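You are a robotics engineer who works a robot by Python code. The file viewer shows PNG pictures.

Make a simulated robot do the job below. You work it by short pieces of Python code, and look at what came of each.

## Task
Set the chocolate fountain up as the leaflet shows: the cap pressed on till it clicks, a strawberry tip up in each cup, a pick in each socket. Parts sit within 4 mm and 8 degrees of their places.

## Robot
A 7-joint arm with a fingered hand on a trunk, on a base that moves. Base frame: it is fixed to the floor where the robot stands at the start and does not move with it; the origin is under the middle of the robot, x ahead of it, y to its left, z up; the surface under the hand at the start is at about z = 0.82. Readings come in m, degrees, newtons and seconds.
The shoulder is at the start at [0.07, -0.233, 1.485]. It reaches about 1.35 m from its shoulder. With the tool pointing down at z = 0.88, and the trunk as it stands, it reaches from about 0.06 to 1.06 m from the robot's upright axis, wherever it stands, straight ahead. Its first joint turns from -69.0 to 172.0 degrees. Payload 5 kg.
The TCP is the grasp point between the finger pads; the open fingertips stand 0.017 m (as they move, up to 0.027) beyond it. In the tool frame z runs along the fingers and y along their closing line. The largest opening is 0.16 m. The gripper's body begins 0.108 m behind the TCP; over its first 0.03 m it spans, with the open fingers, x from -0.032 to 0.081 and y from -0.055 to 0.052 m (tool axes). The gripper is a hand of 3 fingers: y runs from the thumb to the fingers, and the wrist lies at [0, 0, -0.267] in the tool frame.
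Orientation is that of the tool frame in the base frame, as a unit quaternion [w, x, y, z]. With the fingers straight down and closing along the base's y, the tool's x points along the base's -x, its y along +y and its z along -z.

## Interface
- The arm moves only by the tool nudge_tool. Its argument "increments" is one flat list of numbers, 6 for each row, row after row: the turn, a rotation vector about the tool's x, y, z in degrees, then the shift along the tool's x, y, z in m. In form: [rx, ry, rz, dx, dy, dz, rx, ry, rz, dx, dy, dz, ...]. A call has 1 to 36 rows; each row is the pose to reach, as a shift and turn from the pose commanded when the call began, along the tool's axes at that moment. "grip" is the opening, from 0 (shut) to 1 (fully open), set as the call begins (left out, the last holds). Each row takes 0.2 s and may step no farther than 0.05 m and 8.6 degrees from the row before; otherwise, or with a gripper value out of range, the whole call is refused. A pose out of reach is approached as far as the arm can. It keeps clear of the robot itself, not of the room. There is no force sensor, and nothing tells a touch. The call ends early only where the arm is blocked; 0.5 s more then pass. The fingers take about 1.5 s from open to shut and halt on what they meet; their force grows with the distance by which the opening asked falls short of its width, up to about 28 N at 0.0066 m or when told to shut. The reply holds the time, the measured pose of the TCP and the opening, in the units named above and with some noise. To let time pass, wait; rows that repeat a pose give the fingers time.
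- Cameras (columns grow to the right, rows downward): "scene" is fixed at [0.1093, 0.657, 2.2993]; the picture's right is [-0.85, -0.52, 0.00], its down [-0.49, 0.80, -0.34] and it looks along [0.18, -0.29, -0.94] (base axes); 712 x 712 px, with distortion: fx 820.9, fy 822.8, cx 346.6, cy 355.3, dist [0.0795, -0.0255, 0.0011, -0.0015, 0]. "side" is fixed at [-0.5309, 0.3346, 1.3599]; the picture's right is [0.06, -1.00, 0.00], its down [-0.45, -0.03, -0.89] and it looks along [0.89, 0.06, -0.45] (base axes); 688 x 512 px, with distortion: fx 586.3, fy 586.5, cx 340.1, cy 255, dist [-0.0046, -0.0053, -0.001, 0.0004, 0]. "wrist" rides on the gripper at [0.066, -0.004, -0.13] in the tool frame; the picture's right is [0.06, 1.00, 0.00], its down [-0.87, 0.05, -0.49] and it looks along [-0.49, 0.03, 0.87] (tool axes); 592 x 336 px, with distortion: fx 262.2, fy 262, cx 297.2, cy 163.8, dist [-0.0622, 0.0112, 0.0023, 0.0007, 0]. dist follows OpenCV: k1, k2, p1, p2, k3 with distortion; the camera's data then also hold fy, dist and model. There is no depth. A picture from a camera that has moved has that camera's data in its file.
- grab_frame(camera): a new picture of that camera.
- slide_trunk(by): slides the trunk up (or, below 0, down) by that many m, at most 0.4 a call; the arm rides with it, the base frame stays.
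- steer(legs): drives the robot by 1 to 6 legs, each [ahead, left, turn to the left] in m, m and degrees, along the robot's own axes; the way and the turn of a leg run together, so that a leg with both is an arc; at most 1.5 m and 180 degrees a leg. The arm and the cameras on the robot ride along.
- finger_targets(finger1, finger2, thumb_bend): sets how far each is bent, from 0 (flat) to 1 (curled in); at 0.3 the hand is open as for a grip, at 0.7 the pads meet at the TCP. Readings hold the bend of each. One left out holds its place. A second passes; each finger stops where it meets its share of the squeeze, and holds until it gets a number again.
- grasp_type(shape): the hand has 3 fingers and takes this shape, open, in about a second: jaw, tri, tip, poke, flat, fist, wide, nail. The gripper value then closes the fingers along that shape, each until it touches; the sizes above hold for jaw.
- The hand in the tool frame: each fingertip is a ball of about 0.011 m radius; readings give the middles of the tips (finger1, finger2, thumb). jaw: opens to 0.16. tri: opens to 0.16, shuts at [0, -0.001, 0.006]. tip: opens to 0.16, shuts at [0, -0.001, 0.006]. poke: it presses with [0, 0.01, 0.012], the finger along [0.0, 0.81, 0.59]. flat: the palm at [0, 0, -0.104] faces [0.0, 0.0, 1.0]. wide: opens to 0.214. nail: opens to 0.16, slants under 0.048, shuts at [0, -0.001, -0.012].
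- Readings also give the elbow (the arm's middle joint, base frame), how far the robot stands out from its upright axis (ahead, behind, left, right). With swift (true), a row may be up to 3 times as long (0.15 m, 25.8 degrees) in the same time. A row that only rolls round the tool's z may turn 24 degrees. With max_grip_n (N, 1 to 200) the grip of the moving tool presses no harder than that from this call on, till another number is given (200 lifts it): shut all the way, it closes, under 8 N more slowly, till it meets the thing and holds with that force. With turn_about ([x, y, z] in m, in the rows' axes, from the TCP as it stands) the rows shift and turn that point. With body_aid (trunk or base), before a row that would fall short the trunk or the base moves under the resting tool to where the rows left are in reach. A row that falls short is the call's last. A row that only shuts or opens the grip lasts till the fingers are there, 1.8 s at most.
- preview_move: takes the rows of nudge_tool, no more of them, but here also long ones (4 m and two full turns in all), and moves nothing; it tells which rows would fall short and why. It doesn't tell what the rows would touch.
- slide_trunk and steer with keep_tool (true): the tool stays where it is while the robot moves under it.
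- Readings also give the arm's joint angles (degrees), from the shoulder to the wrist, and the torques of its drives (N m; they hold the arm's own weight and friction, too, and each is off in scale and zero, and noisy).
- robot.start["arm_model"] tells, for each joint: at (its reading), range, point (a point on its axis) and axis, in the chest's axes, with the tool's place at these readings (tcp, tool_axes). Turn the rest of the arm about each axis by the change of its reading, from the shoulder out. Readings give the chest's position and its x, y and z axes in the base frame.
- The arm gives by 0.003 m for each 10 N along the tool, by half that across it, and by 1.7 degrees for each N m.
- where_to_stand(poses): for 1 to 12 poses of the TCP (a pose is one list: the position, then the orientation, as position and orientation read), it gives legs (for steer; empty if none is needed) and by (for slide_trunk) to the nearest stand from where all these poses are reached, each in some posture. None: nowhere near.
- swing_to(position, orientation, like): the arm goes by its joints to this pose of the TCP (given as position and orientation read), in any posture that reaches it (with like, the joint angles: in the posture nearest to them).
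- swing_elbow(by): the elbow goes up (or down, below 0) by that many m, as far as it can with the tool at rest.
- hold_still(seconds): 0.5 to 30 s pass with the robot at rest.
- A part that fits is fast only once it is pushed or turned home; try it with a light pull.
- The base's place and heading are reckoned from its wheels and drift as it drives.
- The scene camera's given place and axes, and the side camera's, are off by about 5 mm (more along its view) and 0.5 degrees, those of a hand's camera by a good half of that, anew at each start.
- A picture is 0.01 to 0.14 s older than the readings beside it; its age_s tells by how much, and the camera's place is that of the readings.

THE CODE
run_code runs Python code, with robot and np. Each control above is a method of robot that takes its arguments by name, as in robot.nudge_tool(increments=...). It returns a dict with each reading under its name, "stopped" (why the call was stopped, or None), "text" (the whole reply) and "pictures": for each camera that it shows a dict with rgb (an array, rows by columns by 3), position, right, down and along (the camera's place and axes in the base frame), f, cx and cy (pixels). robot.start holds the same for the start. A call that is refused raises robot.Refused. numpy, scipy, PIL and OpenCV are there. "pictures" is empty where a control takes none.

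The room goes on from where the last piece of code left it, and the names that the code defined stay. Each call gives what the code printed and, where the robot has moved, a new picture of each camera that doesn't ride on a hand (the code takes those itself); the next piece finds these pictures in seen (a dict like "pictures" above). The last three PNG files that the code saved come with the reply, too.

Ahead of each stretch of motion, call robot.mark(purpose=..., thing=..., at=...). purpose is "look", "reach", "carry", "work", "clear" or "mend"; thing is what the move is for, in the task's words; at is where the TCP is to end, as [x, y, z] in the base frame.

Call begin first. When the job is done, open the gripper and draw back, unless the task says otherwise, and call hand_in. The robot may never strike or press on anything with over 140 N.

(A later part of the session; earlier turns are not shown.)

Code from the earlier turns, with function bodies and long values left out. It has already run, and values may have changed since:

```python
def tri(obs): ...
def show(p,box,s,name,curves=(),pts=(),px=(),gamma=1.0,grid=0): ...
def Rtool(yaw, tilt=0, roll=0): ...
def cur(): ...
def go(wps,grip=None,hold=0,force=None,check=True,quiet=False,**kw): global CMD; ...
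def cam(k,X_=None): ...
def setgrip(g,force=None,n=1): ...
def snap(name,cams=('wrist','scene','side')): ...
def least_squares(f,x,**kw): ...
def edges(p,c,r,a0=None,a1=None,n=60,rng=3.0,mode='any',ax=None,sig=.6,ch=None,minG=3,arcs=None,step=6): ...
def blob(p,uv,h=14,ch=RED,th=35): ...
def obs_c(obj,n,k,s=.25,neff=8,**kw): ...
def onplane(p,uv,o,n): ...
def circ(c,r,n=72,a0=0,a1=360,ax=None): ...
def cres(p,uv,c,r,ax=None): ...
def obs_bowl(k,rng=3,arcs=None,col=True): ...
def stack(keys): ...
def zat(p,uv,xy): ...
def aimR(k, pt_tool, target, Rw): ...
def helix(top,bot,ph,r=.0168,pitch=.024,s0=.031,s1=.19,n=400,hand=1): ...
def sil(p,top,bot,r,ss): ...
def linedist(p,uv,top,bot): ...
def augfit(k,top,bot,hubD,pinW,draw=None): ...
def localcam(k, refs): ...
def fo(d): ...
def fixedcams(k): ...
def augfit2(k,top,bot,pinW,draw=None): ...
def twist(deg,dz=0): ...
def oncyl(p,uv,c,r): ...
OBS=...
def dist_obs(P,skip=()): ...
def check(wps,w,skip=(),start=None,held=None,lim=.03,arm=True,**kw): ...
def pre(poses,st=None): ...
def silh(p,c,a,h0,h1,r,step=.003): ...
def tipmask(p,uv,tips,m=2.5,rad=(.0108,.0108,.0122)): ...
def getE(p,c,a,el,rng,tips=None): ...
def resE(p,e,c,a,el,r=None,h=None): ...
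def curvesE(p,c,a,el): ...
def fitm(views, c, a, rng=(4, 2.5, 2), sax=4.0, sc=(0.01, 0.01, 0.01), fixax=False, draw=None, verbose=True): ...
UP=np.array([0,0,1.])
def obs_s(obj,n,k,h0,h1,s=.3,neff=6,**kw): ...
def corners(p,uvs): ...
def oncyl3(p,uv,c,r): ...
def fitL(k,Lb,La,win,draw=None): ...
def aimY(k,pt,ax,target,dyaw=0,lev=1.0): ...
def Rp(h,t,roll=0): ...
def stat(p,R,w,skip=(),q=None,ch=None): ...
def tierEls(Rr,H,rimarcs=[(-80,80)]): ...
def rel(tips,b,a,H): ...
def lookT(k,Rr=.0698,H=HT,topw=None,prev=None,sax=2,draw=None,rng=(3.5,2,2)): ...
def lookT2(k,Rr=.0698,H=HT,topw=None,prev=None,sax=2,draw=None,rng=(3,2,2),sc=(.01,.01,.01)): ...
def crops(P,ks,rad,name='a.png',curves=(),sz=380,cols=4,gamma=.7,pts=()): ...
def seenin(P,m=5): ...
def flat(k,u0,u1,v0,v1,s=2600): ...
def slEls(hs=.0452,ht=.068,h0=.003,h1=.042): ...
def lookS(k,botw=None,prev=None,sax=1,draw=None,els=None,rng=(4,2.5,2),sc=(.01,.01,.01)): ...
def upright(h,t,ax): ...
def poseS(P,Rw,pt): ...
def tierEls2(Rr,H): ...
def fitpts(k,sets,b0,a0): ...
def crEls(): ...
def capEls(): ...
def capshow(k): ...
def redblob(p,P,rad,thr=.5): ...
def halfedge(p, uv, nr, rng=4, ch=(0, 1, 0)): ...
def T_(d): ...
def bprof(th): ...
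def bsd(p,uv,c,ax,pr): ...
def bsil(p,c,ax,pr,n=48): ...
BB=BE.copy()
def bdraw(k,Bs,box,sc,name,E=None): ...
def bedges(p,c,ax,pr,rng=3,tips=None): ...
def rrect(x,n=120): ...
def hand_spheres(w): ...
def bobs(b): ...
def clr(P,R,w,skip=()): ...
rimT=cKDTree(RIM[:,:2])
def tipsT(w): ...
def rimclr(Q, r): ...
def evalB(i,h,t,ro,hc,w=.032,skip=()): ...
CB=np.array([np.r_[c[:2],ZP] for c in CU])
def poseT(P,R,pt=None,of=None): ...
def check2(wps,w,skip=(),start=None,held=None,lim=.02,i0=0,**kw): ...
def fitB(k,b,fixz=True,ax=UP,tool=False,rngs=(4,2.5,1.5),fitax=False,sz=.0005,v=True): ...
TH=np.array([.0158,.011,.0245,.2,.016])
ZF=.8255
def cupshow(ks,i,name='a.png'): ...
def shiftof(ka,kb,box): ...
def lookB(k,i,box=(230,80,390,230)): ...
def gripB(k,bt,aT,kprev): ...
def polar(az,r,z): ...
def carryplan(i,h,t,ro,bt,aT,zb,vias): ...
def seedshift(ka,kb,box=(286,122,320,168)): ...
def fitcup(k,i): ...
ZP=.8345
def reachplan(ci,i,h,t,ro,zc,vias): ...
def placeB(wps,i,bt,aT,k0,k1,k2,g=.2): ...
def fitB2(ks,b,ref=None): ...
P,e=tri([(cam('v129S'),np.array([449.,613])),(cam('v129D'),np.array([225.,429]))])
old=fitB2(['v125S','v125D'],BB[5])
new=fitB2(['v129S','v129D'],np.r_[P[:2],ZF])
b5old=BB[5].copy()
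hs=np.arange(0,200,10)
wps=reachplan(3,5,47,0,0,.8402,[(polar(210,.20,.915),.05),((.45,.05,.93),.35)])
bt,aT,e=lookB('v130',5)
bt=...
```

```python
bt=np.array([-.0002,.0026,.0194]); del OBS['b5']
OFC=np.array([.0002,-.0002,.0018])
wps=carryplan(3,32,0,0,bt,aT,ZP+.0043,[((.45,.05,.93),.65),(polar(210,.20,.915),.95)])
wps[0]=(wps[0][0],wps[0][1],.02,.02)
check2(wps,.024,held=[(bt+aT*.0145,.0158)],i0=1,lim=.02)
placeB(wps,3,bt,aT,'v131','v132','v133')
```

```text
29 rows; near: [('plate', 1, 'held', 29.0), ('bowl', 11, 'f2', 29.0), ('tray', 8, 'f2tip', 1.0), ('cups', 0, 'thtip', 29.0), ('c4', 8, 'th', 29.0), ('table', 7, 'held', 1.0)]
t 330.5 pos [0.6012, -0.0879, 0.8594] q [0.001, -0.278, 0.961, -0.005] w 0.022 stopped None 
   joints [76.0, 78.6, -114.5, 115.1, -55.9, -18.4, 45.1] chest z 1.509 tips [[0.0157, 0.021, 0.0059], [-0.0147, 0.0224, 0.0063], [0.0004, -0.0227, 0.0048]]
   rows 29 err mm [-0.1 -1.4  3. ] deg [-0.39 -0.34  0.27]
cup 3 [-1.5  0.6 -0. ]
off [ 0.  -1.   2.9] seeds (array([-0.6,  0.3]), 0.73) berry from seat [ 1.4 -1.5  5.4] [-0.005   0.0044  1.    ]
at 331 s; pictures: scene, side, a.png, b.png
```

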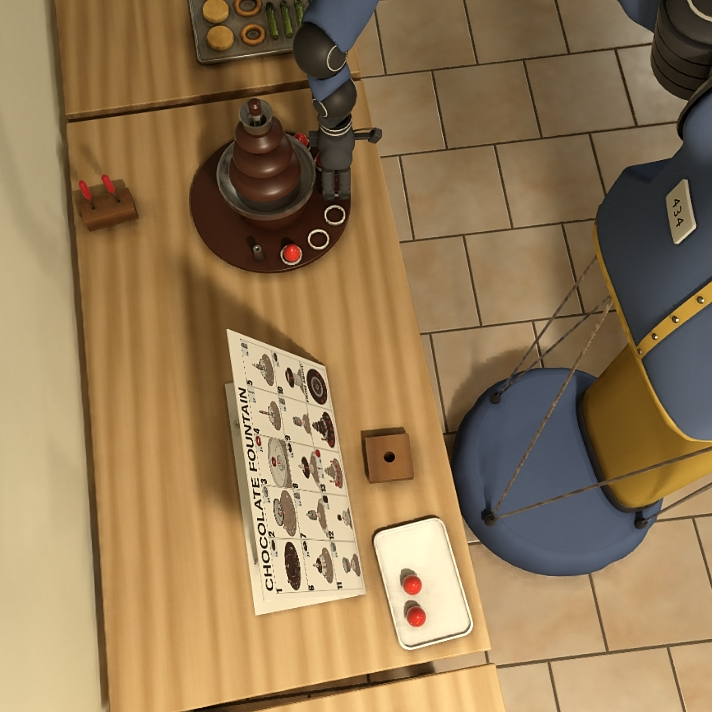

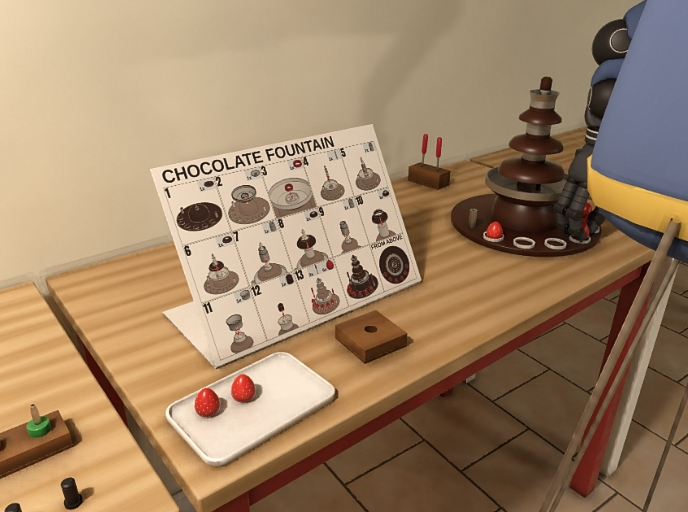

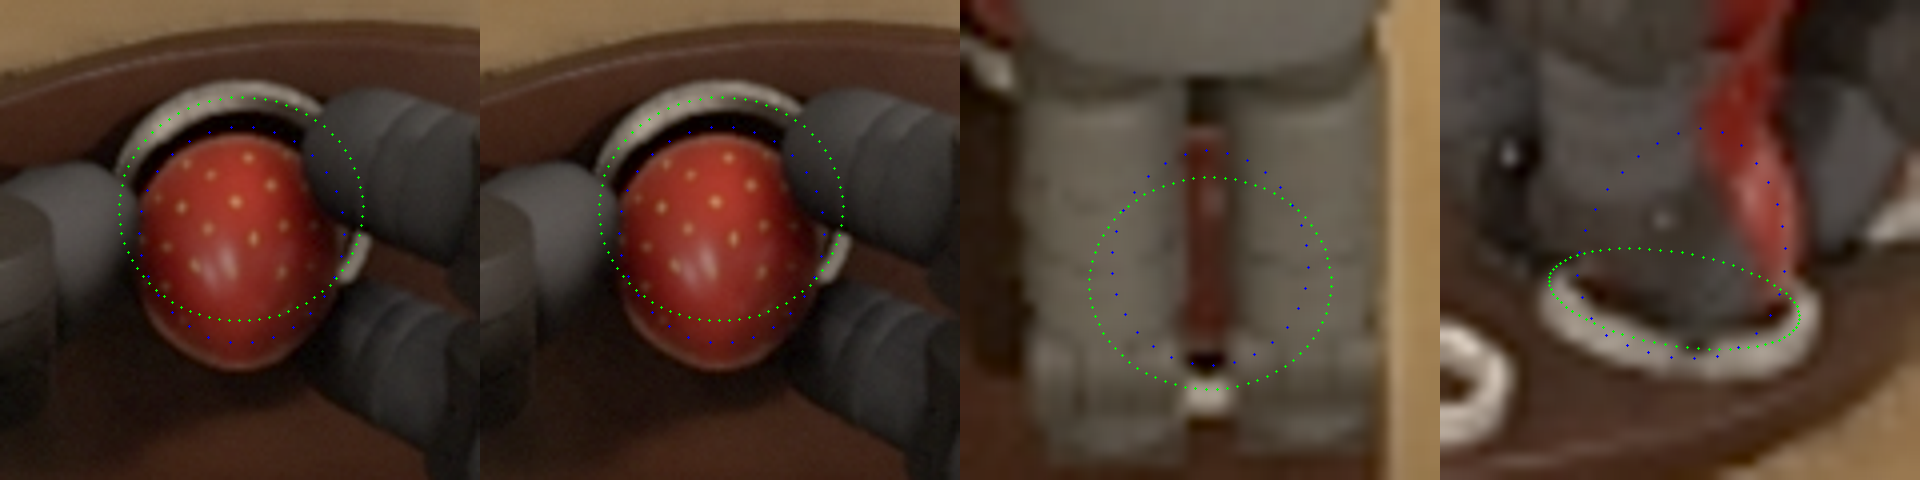

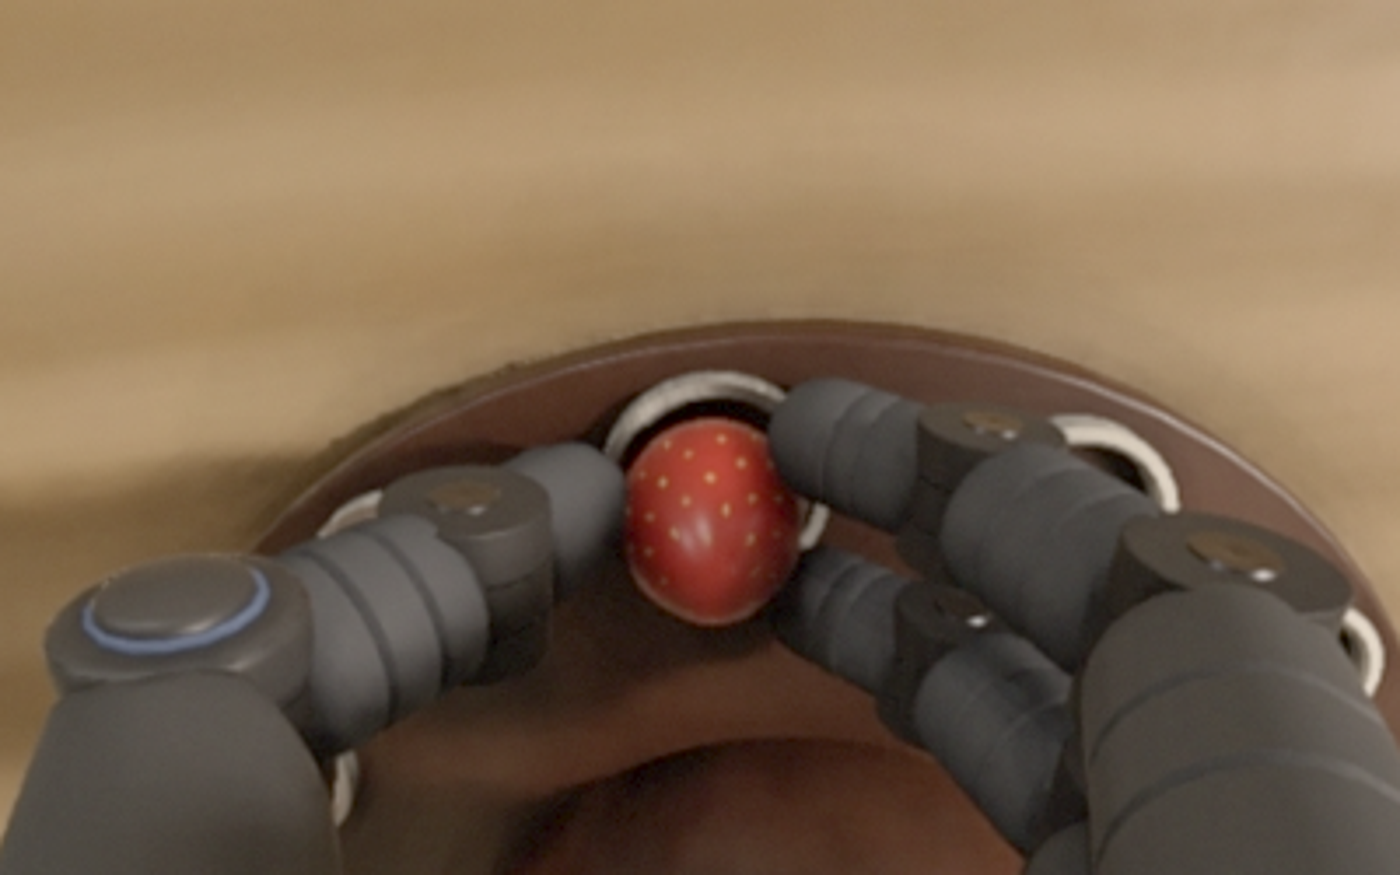

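```python
robot.mark(purpose='clear',thing='strawberry',at=list(map(float,cur()[0]))); setgrip(.2)
snap('v134'); cupshow(['v132','v134','v134S','v134D'],3)
OBS['c3']=bobs(CB[3])
for i,h in ((4,80),(4,85),(2,110),(2,120)):
    w_=reachplan(3,i,h,1,0,.8405,[(polar(210,.20,.915),.05),((.45,.05,.93),.35)]); print(i,h); check2(w_,.032,skip=('cups',),i0=0,lim=.012)
```

```text
t 332.6 pos [0.6011, -0.0864, 0.8577] q [0.0, -0.278, 0.961, -0.004] w 0.0334 stopped None 
   joints [75.9, 78.5, -114.5, 115.1, -55.8, -18.4, 45.1] chest z 1.5089 tips [[0.0147, 0.0278, 0.0059], [-0.0151, 0.0271, 0.0064], [-0.0001, -0.0285, 0.0044]]
4 80
29 rows; near: [('plate', 5, 'thtip', 0.0), ('bowl', 11, 'f2', 0.0), ('b2', 8, 'th', 29.0), ('b4', 2, 'f1tip', 29.0), ('tray', 6, 'f2tip', 29.0), ('c4', 6, 'th', 0.0), ('c3', 2, 'thtip', 0.0), ('table', 6, 'thtip', 29.0)]
4 85
29 rows; near: [('plate', 5, 'thtip', 0.0), ('bowl', 11, 'f2', 0.0), ('b2', 11, 'th', 29.0), ('b4', 2, 'f1tip', 29.0), ('tray', 5, 'thtip', 29.0), ('c4', 6, 'th', 0.0), ('c3', 2, 'thtip', 0.0), ('table', 6, 'thtip', 29.0)]
2 110
28 rows; near: [('plate', 5, 'thtip', 0.0), ('bowl', 11, 'f2', 0.0), ('b2', 1, 'f1tip', 28.0), ('b4', 8, 'f2tip', 28.0), ('tray', 4, 'thtip', 28.0), ('c4', 6, 'th', 0.0), ('c3', 2, 'thtip', 0.0), ('table', 6, 'thtip', 28.0)]
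2 120
28 rows; near: [('plate', 5, 'thtip', 0.0), ('bowl', 11, 'f2', 0.0), ('b2', 1, 'f1tip', 28.0), ('tray', 3, 'thtip', 28.0), ('c4', 6, 'th', 0.0), ('c3', 2, 'thtip', 0.0), ('table', 6, 'thtip', 28.0)]
at 333 s; pictures: scene, side, a.png
```

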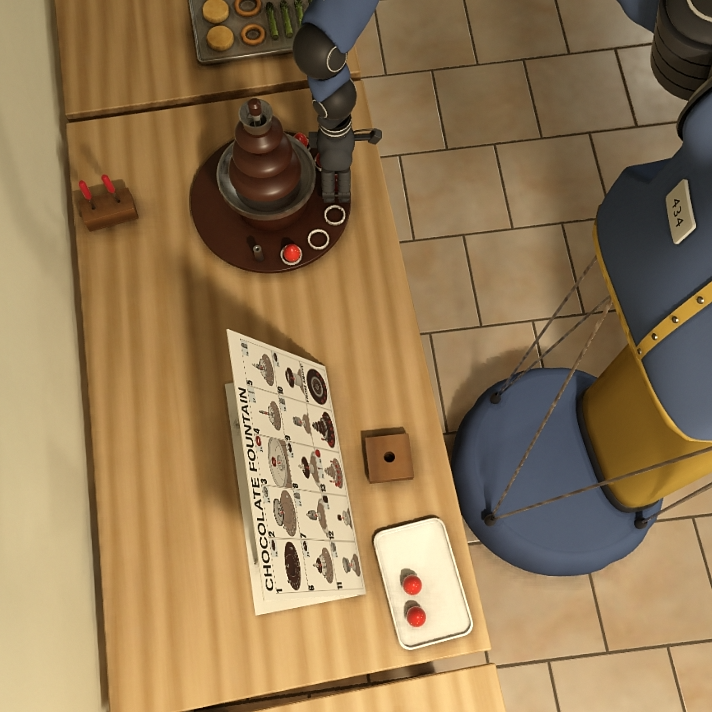

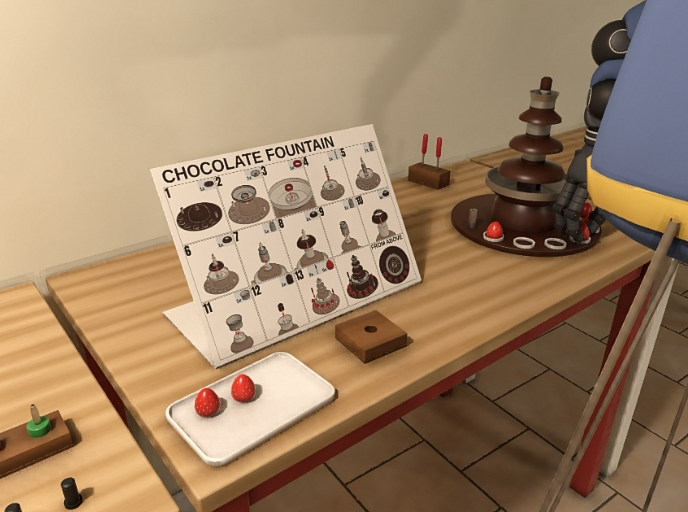

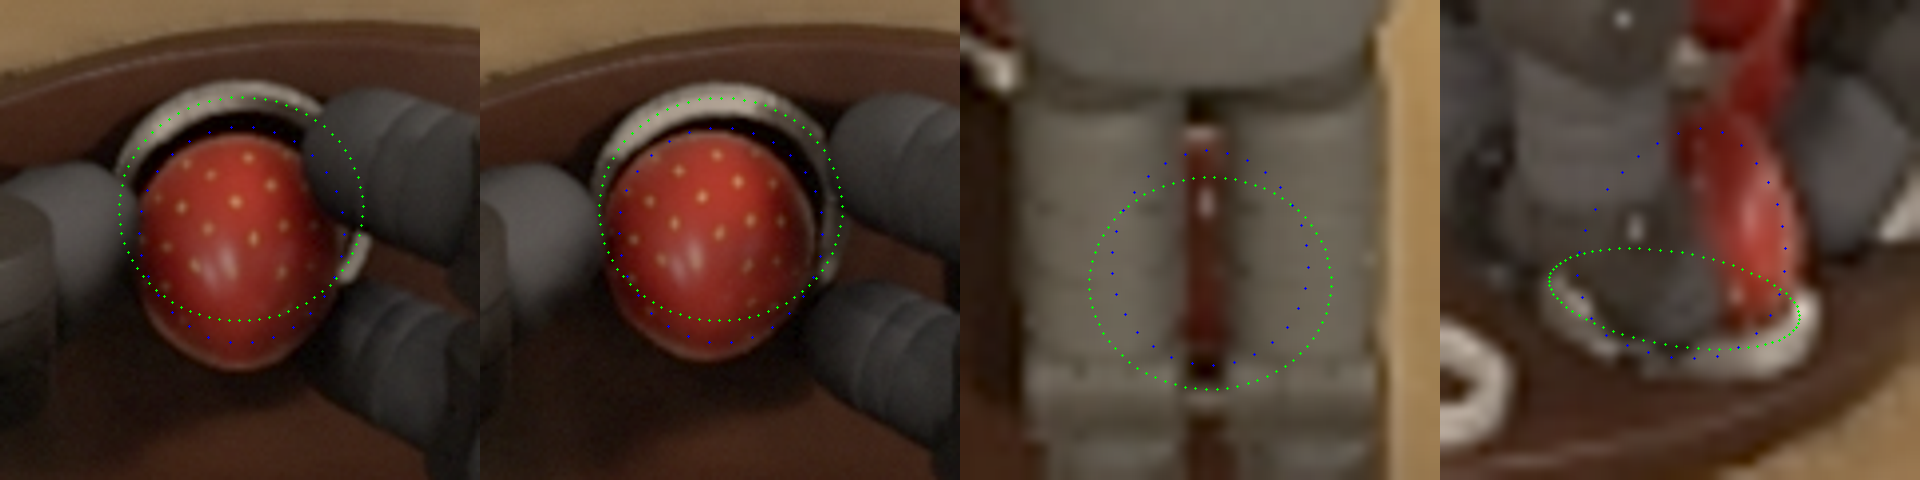

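```python
OFT=np.array([-.0013,-.0012,0])
wps=reachplan(3,4,84,1,0,.8403,[(polar(210,.20,.915),.05),((.45,.05,.93),.35)])
robot.mark(purpose='reach',thing='strawberry',at=list(map(float,wps[-1][0])))
go(wps)
snap('v135'); bt,aT,e=lookB('v135',4)
show(cam('v135'),(200,40,440,260),3,'b.png',gamma=.8)
if e<.0022: bt=gripB('v136',bt,aT,'v135')
cupshow(['v135S','v135D'],3,'c.png')
```

```text
t 339.4 pos [0.0374, 0.5454, 0.8462] q [0.006, -0.667, 0.745, 0.005] w 0.0329 stopped None 
   joints [76.8, -11.3, -113.8, 87.3, -68.0, -13.0, 60.7] chest z 1.5055 tips [[0.0147, 0.0278, 0.0059], [-0.0151, 0.0271, 0.0064], [-0.0001, -0.0285, 0.0044]]
   rows 29 err mm [-1.3 -2.   0.4] deg [-0.11 -0.02 -0.32]
off [-1.2 -1.2 -0.5] ball centre [0.0352 0.5466 0.8398] tips z [0.8391, 0.8391, 0.8409]
v135 b [0.0006 0.0015 0.0198] d [ 0.3 -0.9  0. ] ax [-0.015 -0.002 -1.   ] n 30 mad 0.13
   axis passes grip point at [ 0.4 -0.8 -0. ] height 14.3
t 340.3 pos [0.0374, 0.5454, 0.8465] q [0.006, -0.667, 0.745, 0.004] w 0.0234 stopped None 
   joints [76.9, -11.3, -113.8, 87.3, -68.0, -12.9, 60.7] chest z 1.5055 tips [[0.014, 0.022, 0.0063], [-0.0159, 0.0217, 0.0055], [-0.0003, -0.0236, 0.0054]]
v136 b [0.0006 0.0019 0.0198] d [-0.   0.4  0. ] ax [-0.015 -0.002 -1.   ] n 20 mad 0.06
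v136 b [0.0005 0.0022 0.02  ] d [-0.1  0.7  0.2] ax [-0.02  -0.024 -1.   ] n 21 mad 0.06
at 340 s; pictures: scene, side, b.png, a.png, c.png
```

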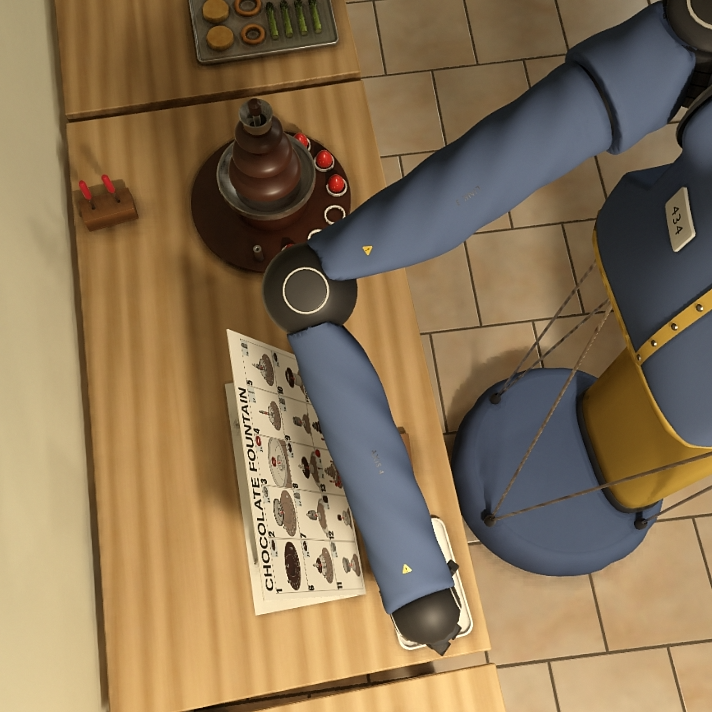

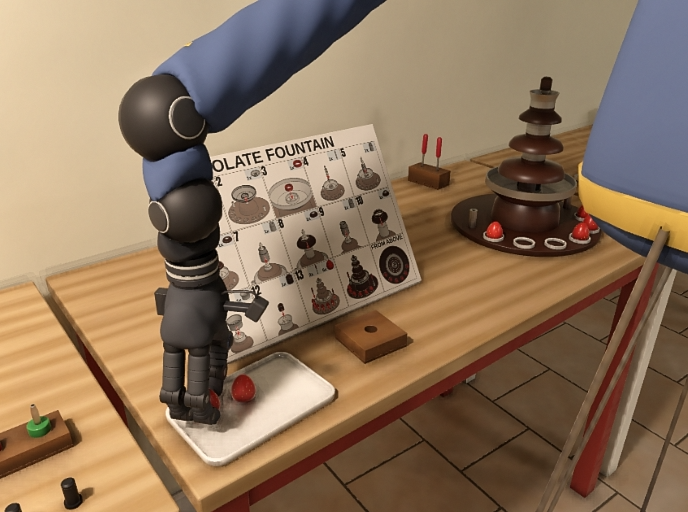

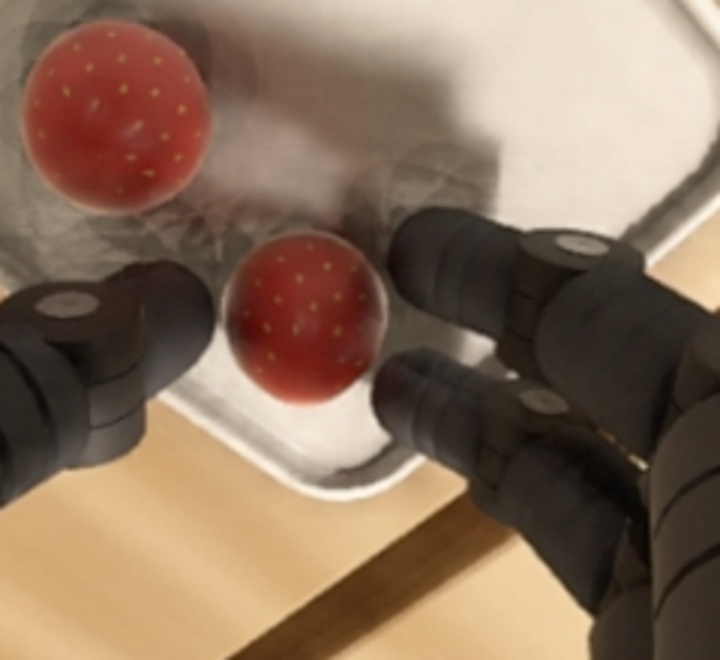

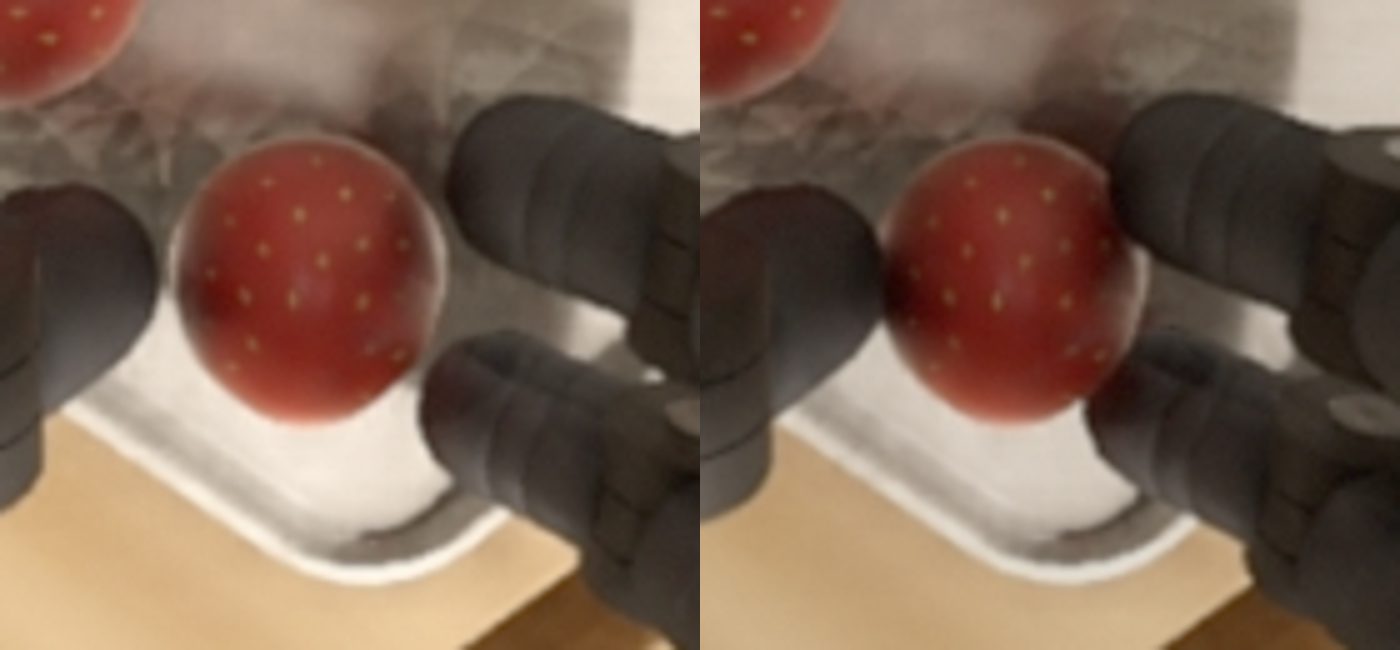

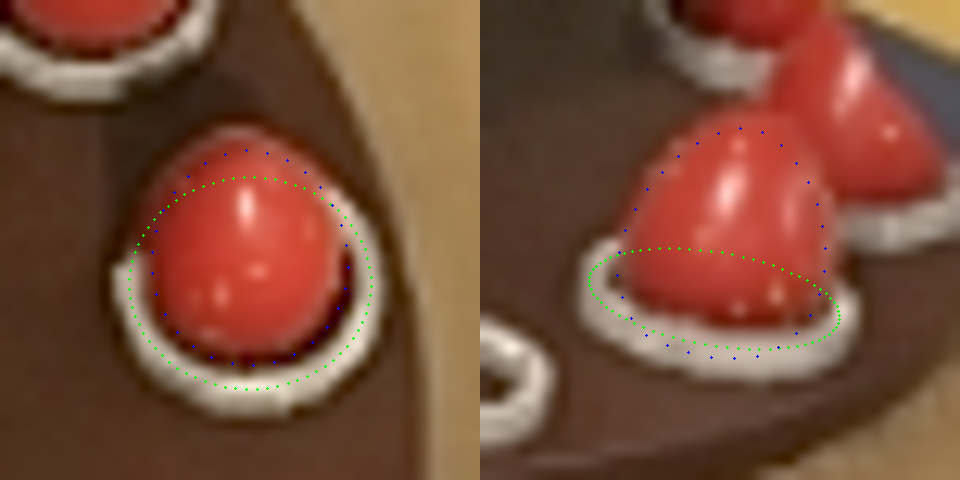

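```python
del OBS['b4']
OFC=np.array([.0003,-.0012,.002])
wps=carryplan(2,4,1,0,bt,aT,ZP+.004,[((.40,.13,.93),.65)])
wps[0]=(wps[0][0],wps[0][1],.02,.02)
check2(wps,.024,held=[(bt+aT*.0145,.0158)],i0=1,lim=.025); _=check(wps,.032,skip=('tray','cups'))
```

```text
27 rows; near: [('plate', 1, 'held', 27.0), ('bowl', 12, 'f2', 27.0), ('b2', 12, 'th', 1.0), ('tray', 10, 'thtip', 1.0), ('cups', -1, 'thtip', 27.0), ('c3', 10, 'th', 27.0), ('table', 7, 'held', 1.0)]
27 rows; near: [('plate', 5, 'thtip', 26), ('bowl', 12, 'f2', 26), ('stack', 28, 'box', 26), ('b2', 12, 'thtip', 0), ('c3', 8, 'th', 26), ('table', 13, 'thtip', 0)] joint margin 12 j2 row 0 [  72.   73. -109.  117.  -58.  -21.   80.]
at 340 s; pictures: none, as the robot has not moved
```

```python
placeB(wps,2,bt,aT,'v136','v137','v138')
```

```text
t 346.0 pos [0.5688, -0.0295, 0.8568] q [0.008, -0.038, 0.999, -0.002] w 0.0227 stopped None 
   joints [80.6, 71.8, -120.3, 117.6, -55.6, -21.0, 81.7] chest z 1.5107 tips [[0.0156, 0.0215, 0.0058], [-0.0159, 0.0217, 0.0055], [0.0, -0.023, 0.0049]]
   rows 27 err mm [ 0.4 -1.6  0.5] deg [-0.16 -0.05  0.35]
cup 2 [-1.8  0.1 -0. ]
off [ 0.2 -1.4  0.9] seeds (array([0.3, 0.2]), 0.55) berry from seat [ 1.8 -0.4  2.9] [-0.0009  0.0033  1.    ]
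t 347.9 pos [0.5674, -0.0275, 0.858] q [0.008, -0.038, 0.999, -0.002] w 0.0307 stopped None 
   joints [80.5, 71.7, -120.2, 117.7, -55.5, -21.2, 81.9] chest z 1.5106 tips [[0.0153, 0.0271, 0.0069], [-0.0148, 0.0257, 0.0058], [0.0004, -0.0269, 0.0046]]
RELEASED
at 348 s; pictures: scene, side, a.png, b.png
```

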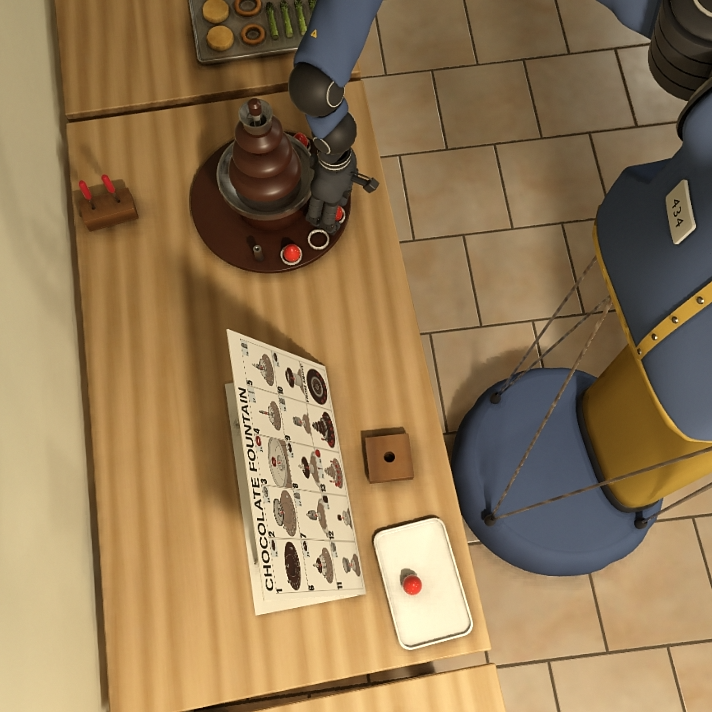

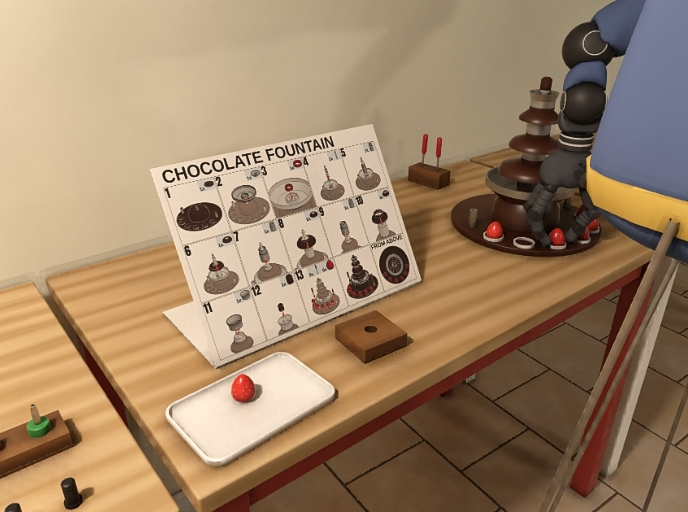

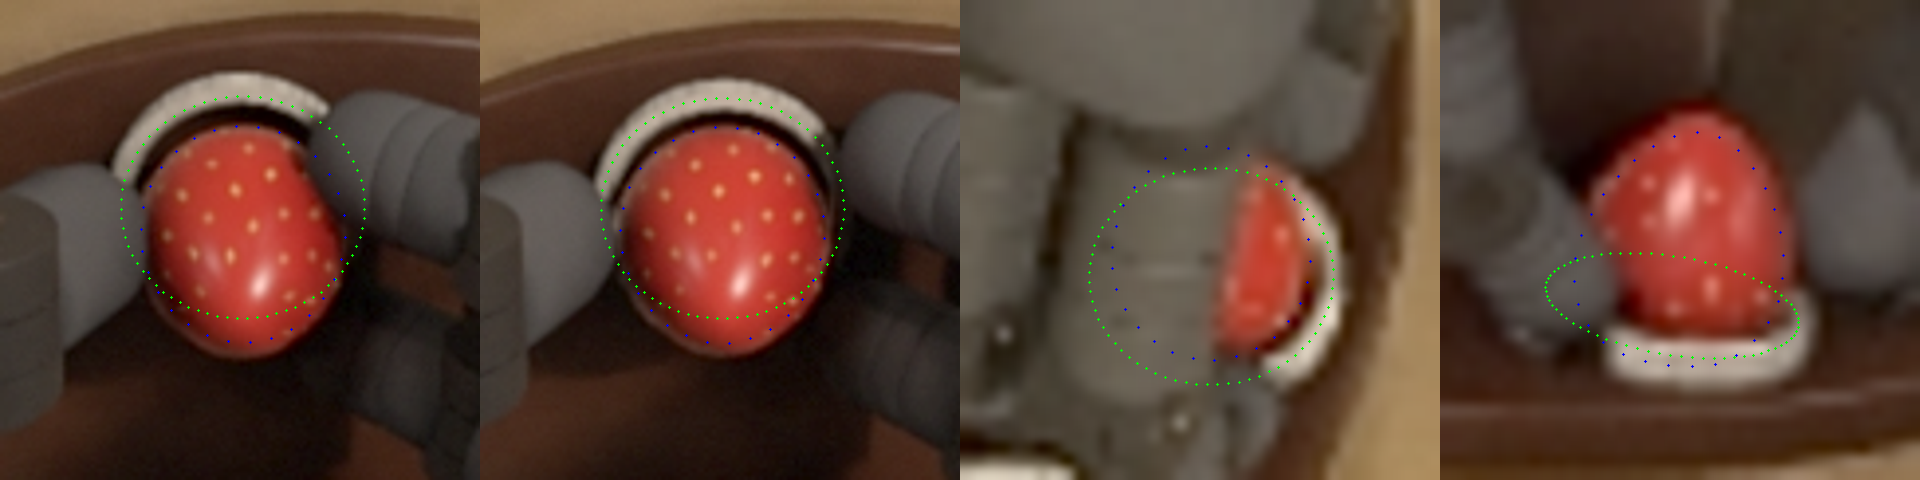

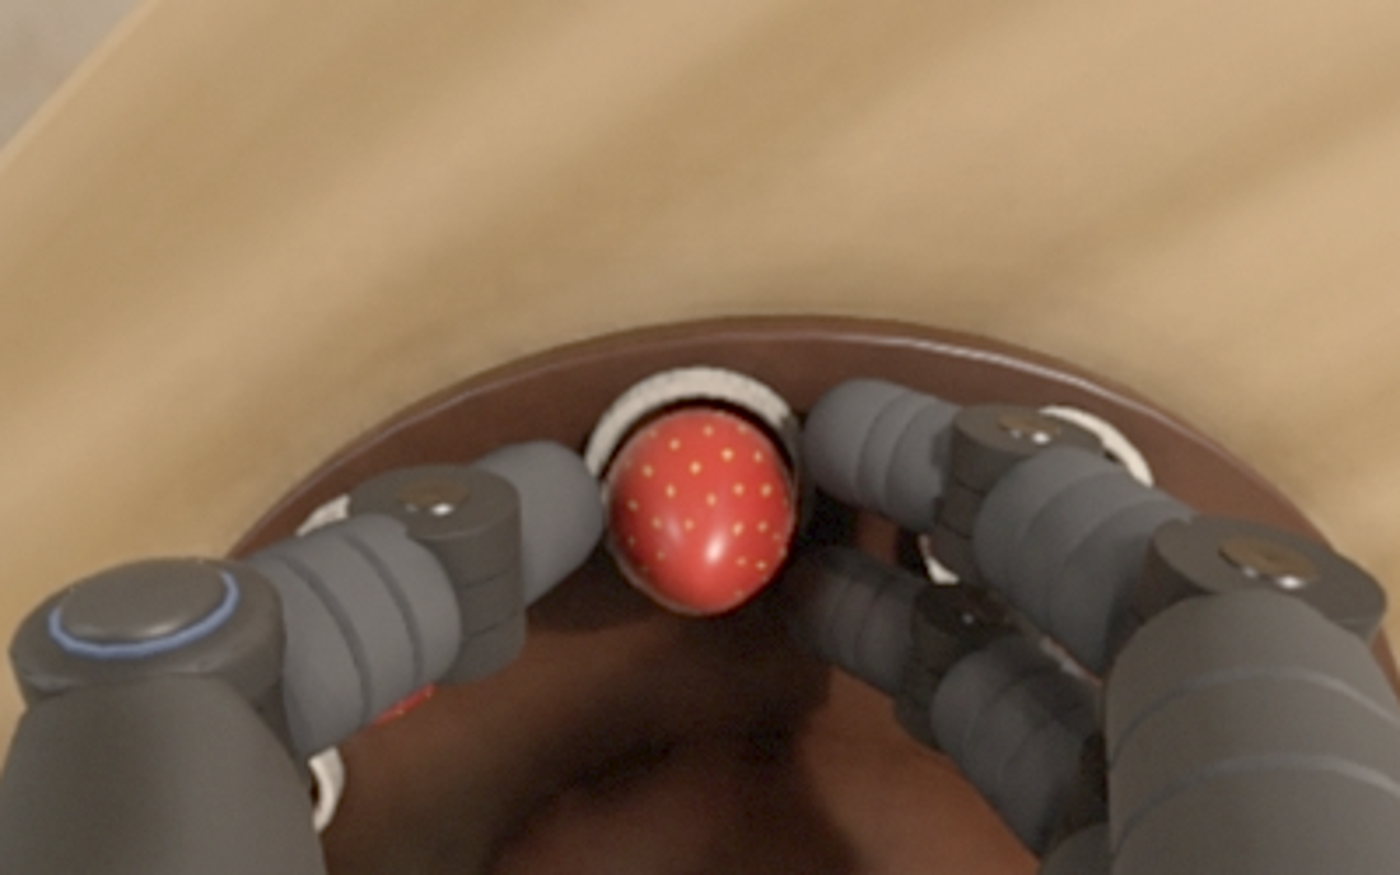

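```python
OBS['c2']=bobs(CB[2])
b2,_=fitB('v135',BB[2],sz=.00005); BB[2]=(BB[2]+b2)/2; OBS['b2']=bobs(BB[2])
wps=reachplan(2,2,40,1,0,.8405,[((.40,.13,.93),.35)])
check2(wps,.032,skip=('cups',),i0=0); _=check(wps,.032,skip=('cups','tray'))
robot.mark(purpose='reach',thing='strawberry',at=list(map(float,wps[-1][0])))
go(wps)
snap('v139'); bt,aT,e=lookB('v139',2)
show(cam('v139'),(200,40,440,260),3,'b.png',gamma=.8)
if e<.0022: bt=gripB('v140',bt,aT,'v139')
cupshow(['v139S','v139D'],2,'c.png')
```

```text
v135 b [0.0673 0.5051 0.8255] d [ 0.2 -1.2 -0. ] ax [0. 0. 1.] n 26 mad 0.22
26 rows; near: [('plate', 5, 'thtip', 0.0), ('bowl', 12, 'f2', 0.0), ('b2', 2, 'f1tip', 26.0), ('tray', 14, 'f2tip', 26.0), ('c3', 8, 'th', 0.0), ('c2', 1, 'thtip', 0.0), ('table', 7, 'thtip', 26.0)]
26 rows; near: [('plate', 11, 'thtip', 0), ('bowl', 14, 'f2', 0), ('stack', 30, 'box', 0), ('b2', 2, 'f1tip', 25), ('c3', 12, 'th', 0), ('c2', 2, 'thtip', 0), ('table', 7, 'thtip', 25)] joint margin 11 j5 row 11 [  77.   -7. -115.   92.  -68.  -14.  105.]
t 354.2 pos [0.0686, 0.5033, 0.8467] q [0.008, -0.342, 0.94, 0.001] w 0.0307 stopped None 
   joints [77.5, -7.2, -115.2, 93.2, -67.6, -14.7, 106.1] chest z 1.5116 tips [[0.0153, 0.0271, 0.0069], [-0.0148, 0.0257, 0.0058], [0.0004, -0.0269, 0.0046]]
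   rows 26 err mm [-1.3 -1.8  0.7] deg [-0.22 -0.06 -0.02]
off [-1.2 -0.9  0.5] ball centre [0.0673 0.506  0.841 ] tips z [0.8393, 0.8409, 0.842]
v139 b [0.0005 0.002  0.0211] d [-0.  -0.2  0. ] ax [-0.016 -0.004 -1.   ] n 26 mad 0.36
   axis passes grip point at [ 0.3 -0.3 -0. ] height 15.6
t 355.1 pos [0.0686, 0.5033, 0.8468] q [0.008, -0.342, 0.94, 0.001] w 0.0241 stopped None 
   joints [77.5, -7.2, -115.2, 93.2, -67.6, -14.7, 106.1] chest z 1.5116 tips [[0.015, 0.0215, 0.0051], [-0.0152, 0.0221, 0.006], [0.0003, -0.0227, 0.0043]]
v140 b [0.0006 0.0023 0.0211] d [0.1 0.3 0. ] ax [-0.016 -0.004 -1.   ] n 15 mad 0.10
v140 b [-0.0046  0.005   0.0302] d [-5.1  3.   9.1] ax [-0.045 -0.134 -0.99 ] n 16 mad 0.07
at 355 s; pictures: scene, side, b.png, a.png, c.png
```

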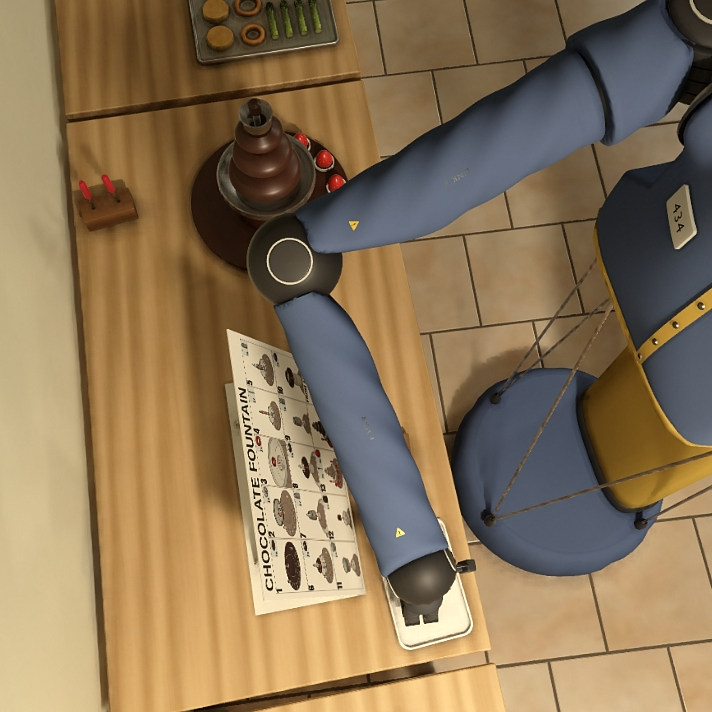

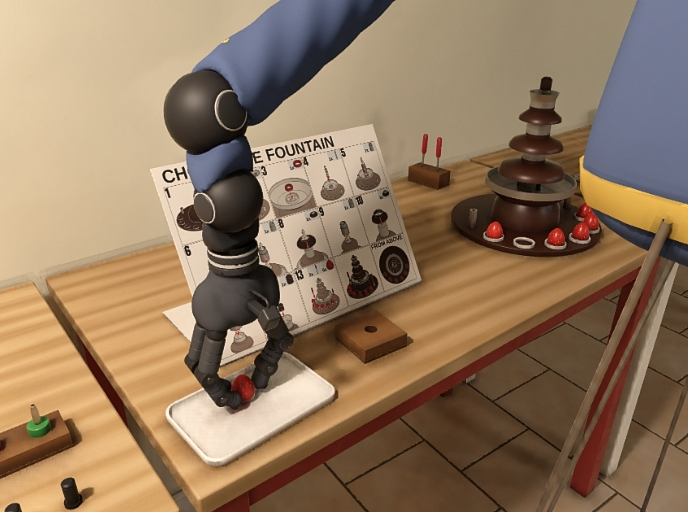

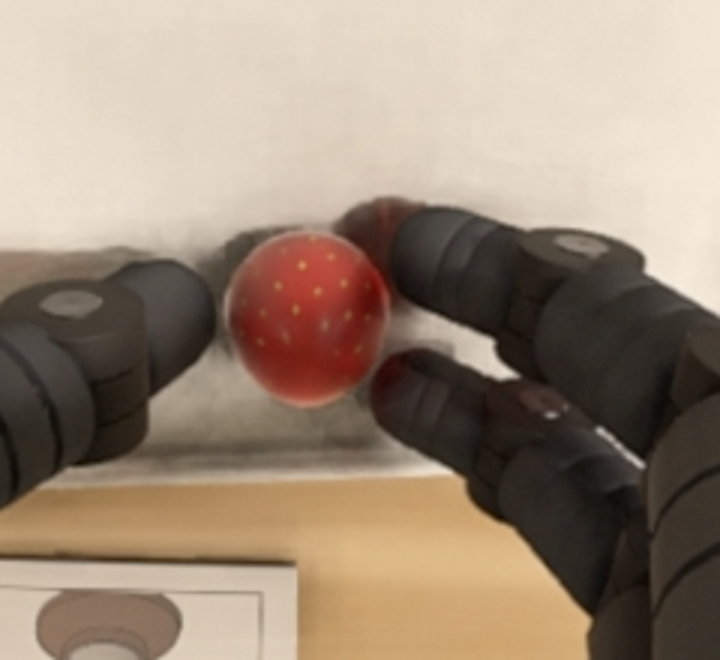

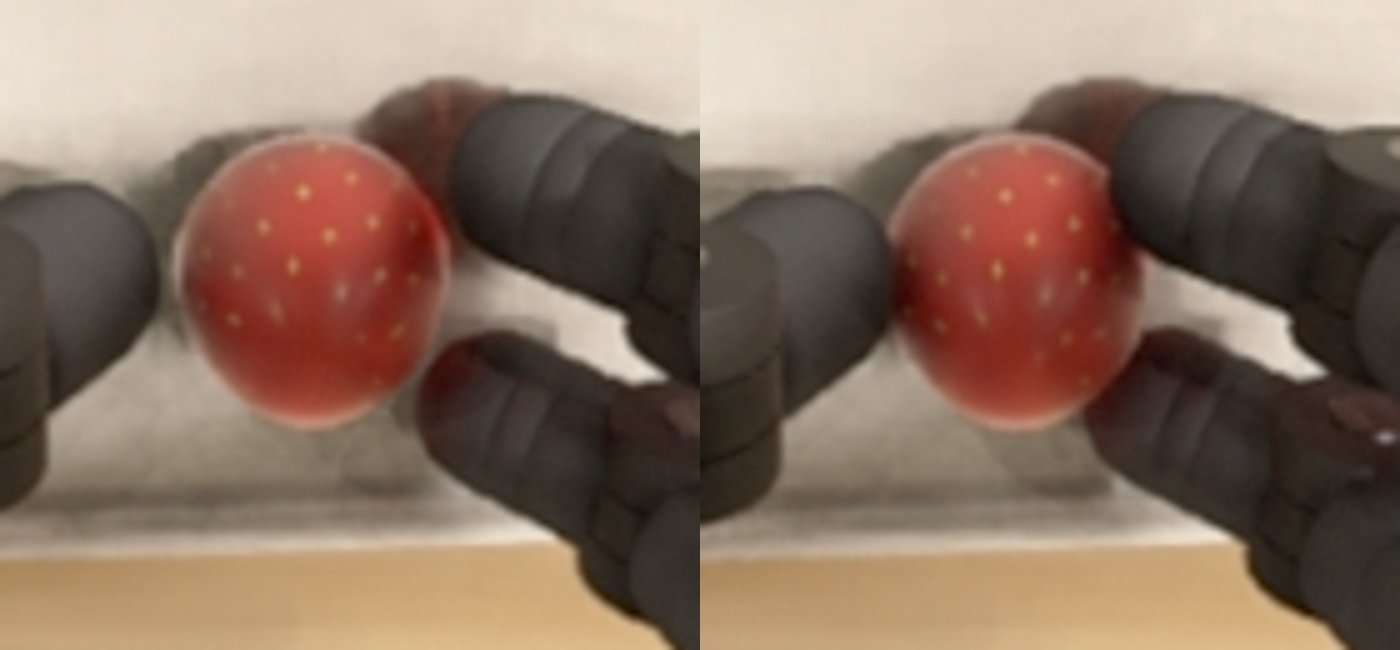

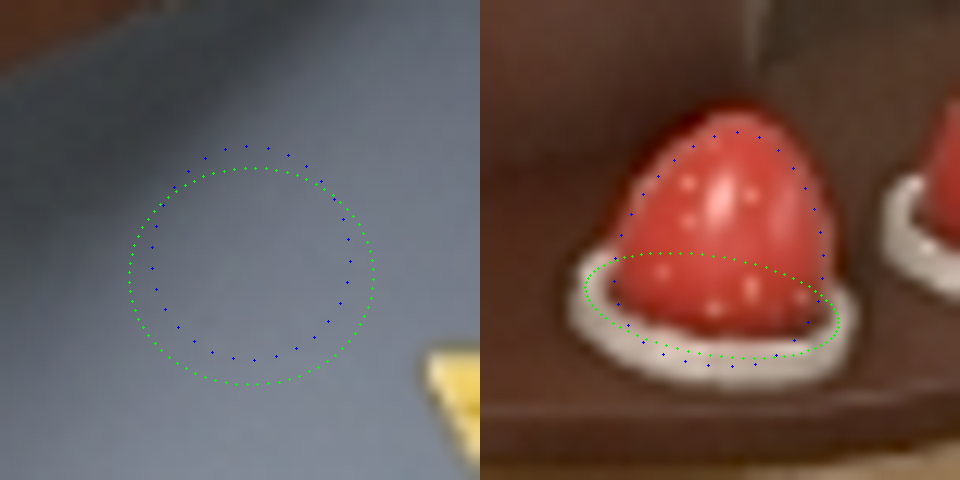

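```python
del OBS['b2']; bt=np.array([.0002,.0022,.0208])
OBS['c0']=bobs(CB[0]+[-.0005,-.0015,.001]); OBS['c2']=bobs(CB[2]+[0,0,.001])
OFC=np.array([.0005,-.0013,.001])
for h in (-28,-25,-22,-19):
    wps=carryplan(1,h,1,0,bt,aT,ZP+.0038,[((.38,.18,.93),.65)]); wps[0]=(wps[0][0],wps[0][1],.02,.02)
    print(h); check2(wps,.03,held=[(bt+aT*.0145,.0158)],i0=3,lim=.02)
```

```text
-28
25 rows; near: [('plate', 1, 'held', 25.0), ('bowl', 9, 'f2', 25.0), ('cups', 2, 'thtip', 25.0), ('c0', 2, 'f1', 25.0), ('c2', 11, 'th', 25.0), ('table', 14, 'held', 25.0)]
-25
25 rows; near: [('plate', 1, 'held', 25.0), ('bowl', 12, 'f2', 25.0), ('cups', 2, 'thtip', 25.0), ('c0', 2, 'f2', 25.0), ('c2', 9, 'th', 25.0), ('table', 14, 'held', 25.0)]
-22
25 rows; near: [('plate', 1, 'held', 25.0), ('bowl', 15, 'f2', 25.0), ('cups', 2, 'thtip', 25.0), ('c0', 1, 'f2', 25.0), ('c2', 8, 'th', 25.0), ('table', 14, 'held', 25.0)]
-19
25 rows; near: [('plate', 1, 'held', 25.0), ('bowl', 17, 'f2', 25.0), ('cups', 2, 'thtip', 25.0), ('c0', 0, 'f2', 25.0), ('c2', 6, 'th', 25.0), ('table', 14, 'held', 25.0)]
at 355 s; pictures: none, as the robot has not moved
```

```python
wps=carryplan(1,-26,1,0,bt,aT,ZP+.0042,[((.38,.18,.93),.65)]); wps[0]=(wps[0][0],wps[0][1],.02,.02)
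placeB(wps,1,bt,aT,'v140','v141','v142',g=.18)
```

```text
t 361.1 pos [0.5641, 0.035, 0.8587] q [0.009, 0.224, 0.975, -0.004] w 0.0229 stopped None 
   joints [82.1, 64.4, -120.5, 115.7, -57.4, -19.7, 118.3] chest z 1.5086 tips [[0.015, 0.0215, 0.0051], [-0.0152, 0.0221, 0.006], [-0.0009, -0.0216, 0.0057]]
   rows 25 err mm [-0.5 -0.7  0.2] deg [-0.1  -0.17  0.12]
cup 1 [-1.7 -0.1 -0. ]
off [-0.5 -0.8  0.5] seeds (array([0.6, 0.2]), 0.67) berry from seat [0.8 0.5 3.7] [-0.0041  0.002   1.    ]
t 362.1 pos [0.5641, 0.0349, 0.8588] q [0.009, 0.224, 0.975, -0.004] w 0.0278 stopped None 
   joints [82.1, 64.4, -120.5, 115.7, -57.4, -19.7, 118.3] chest z 1.5086 tips [[0.0152, 0.0242, 0.0053], [-0.0153, 0.025, 0.0064], [0.0002, -0.0255, 0.0053]]
RELEASED
at 362 s; pictures: scene, side, a.png, b.png
```

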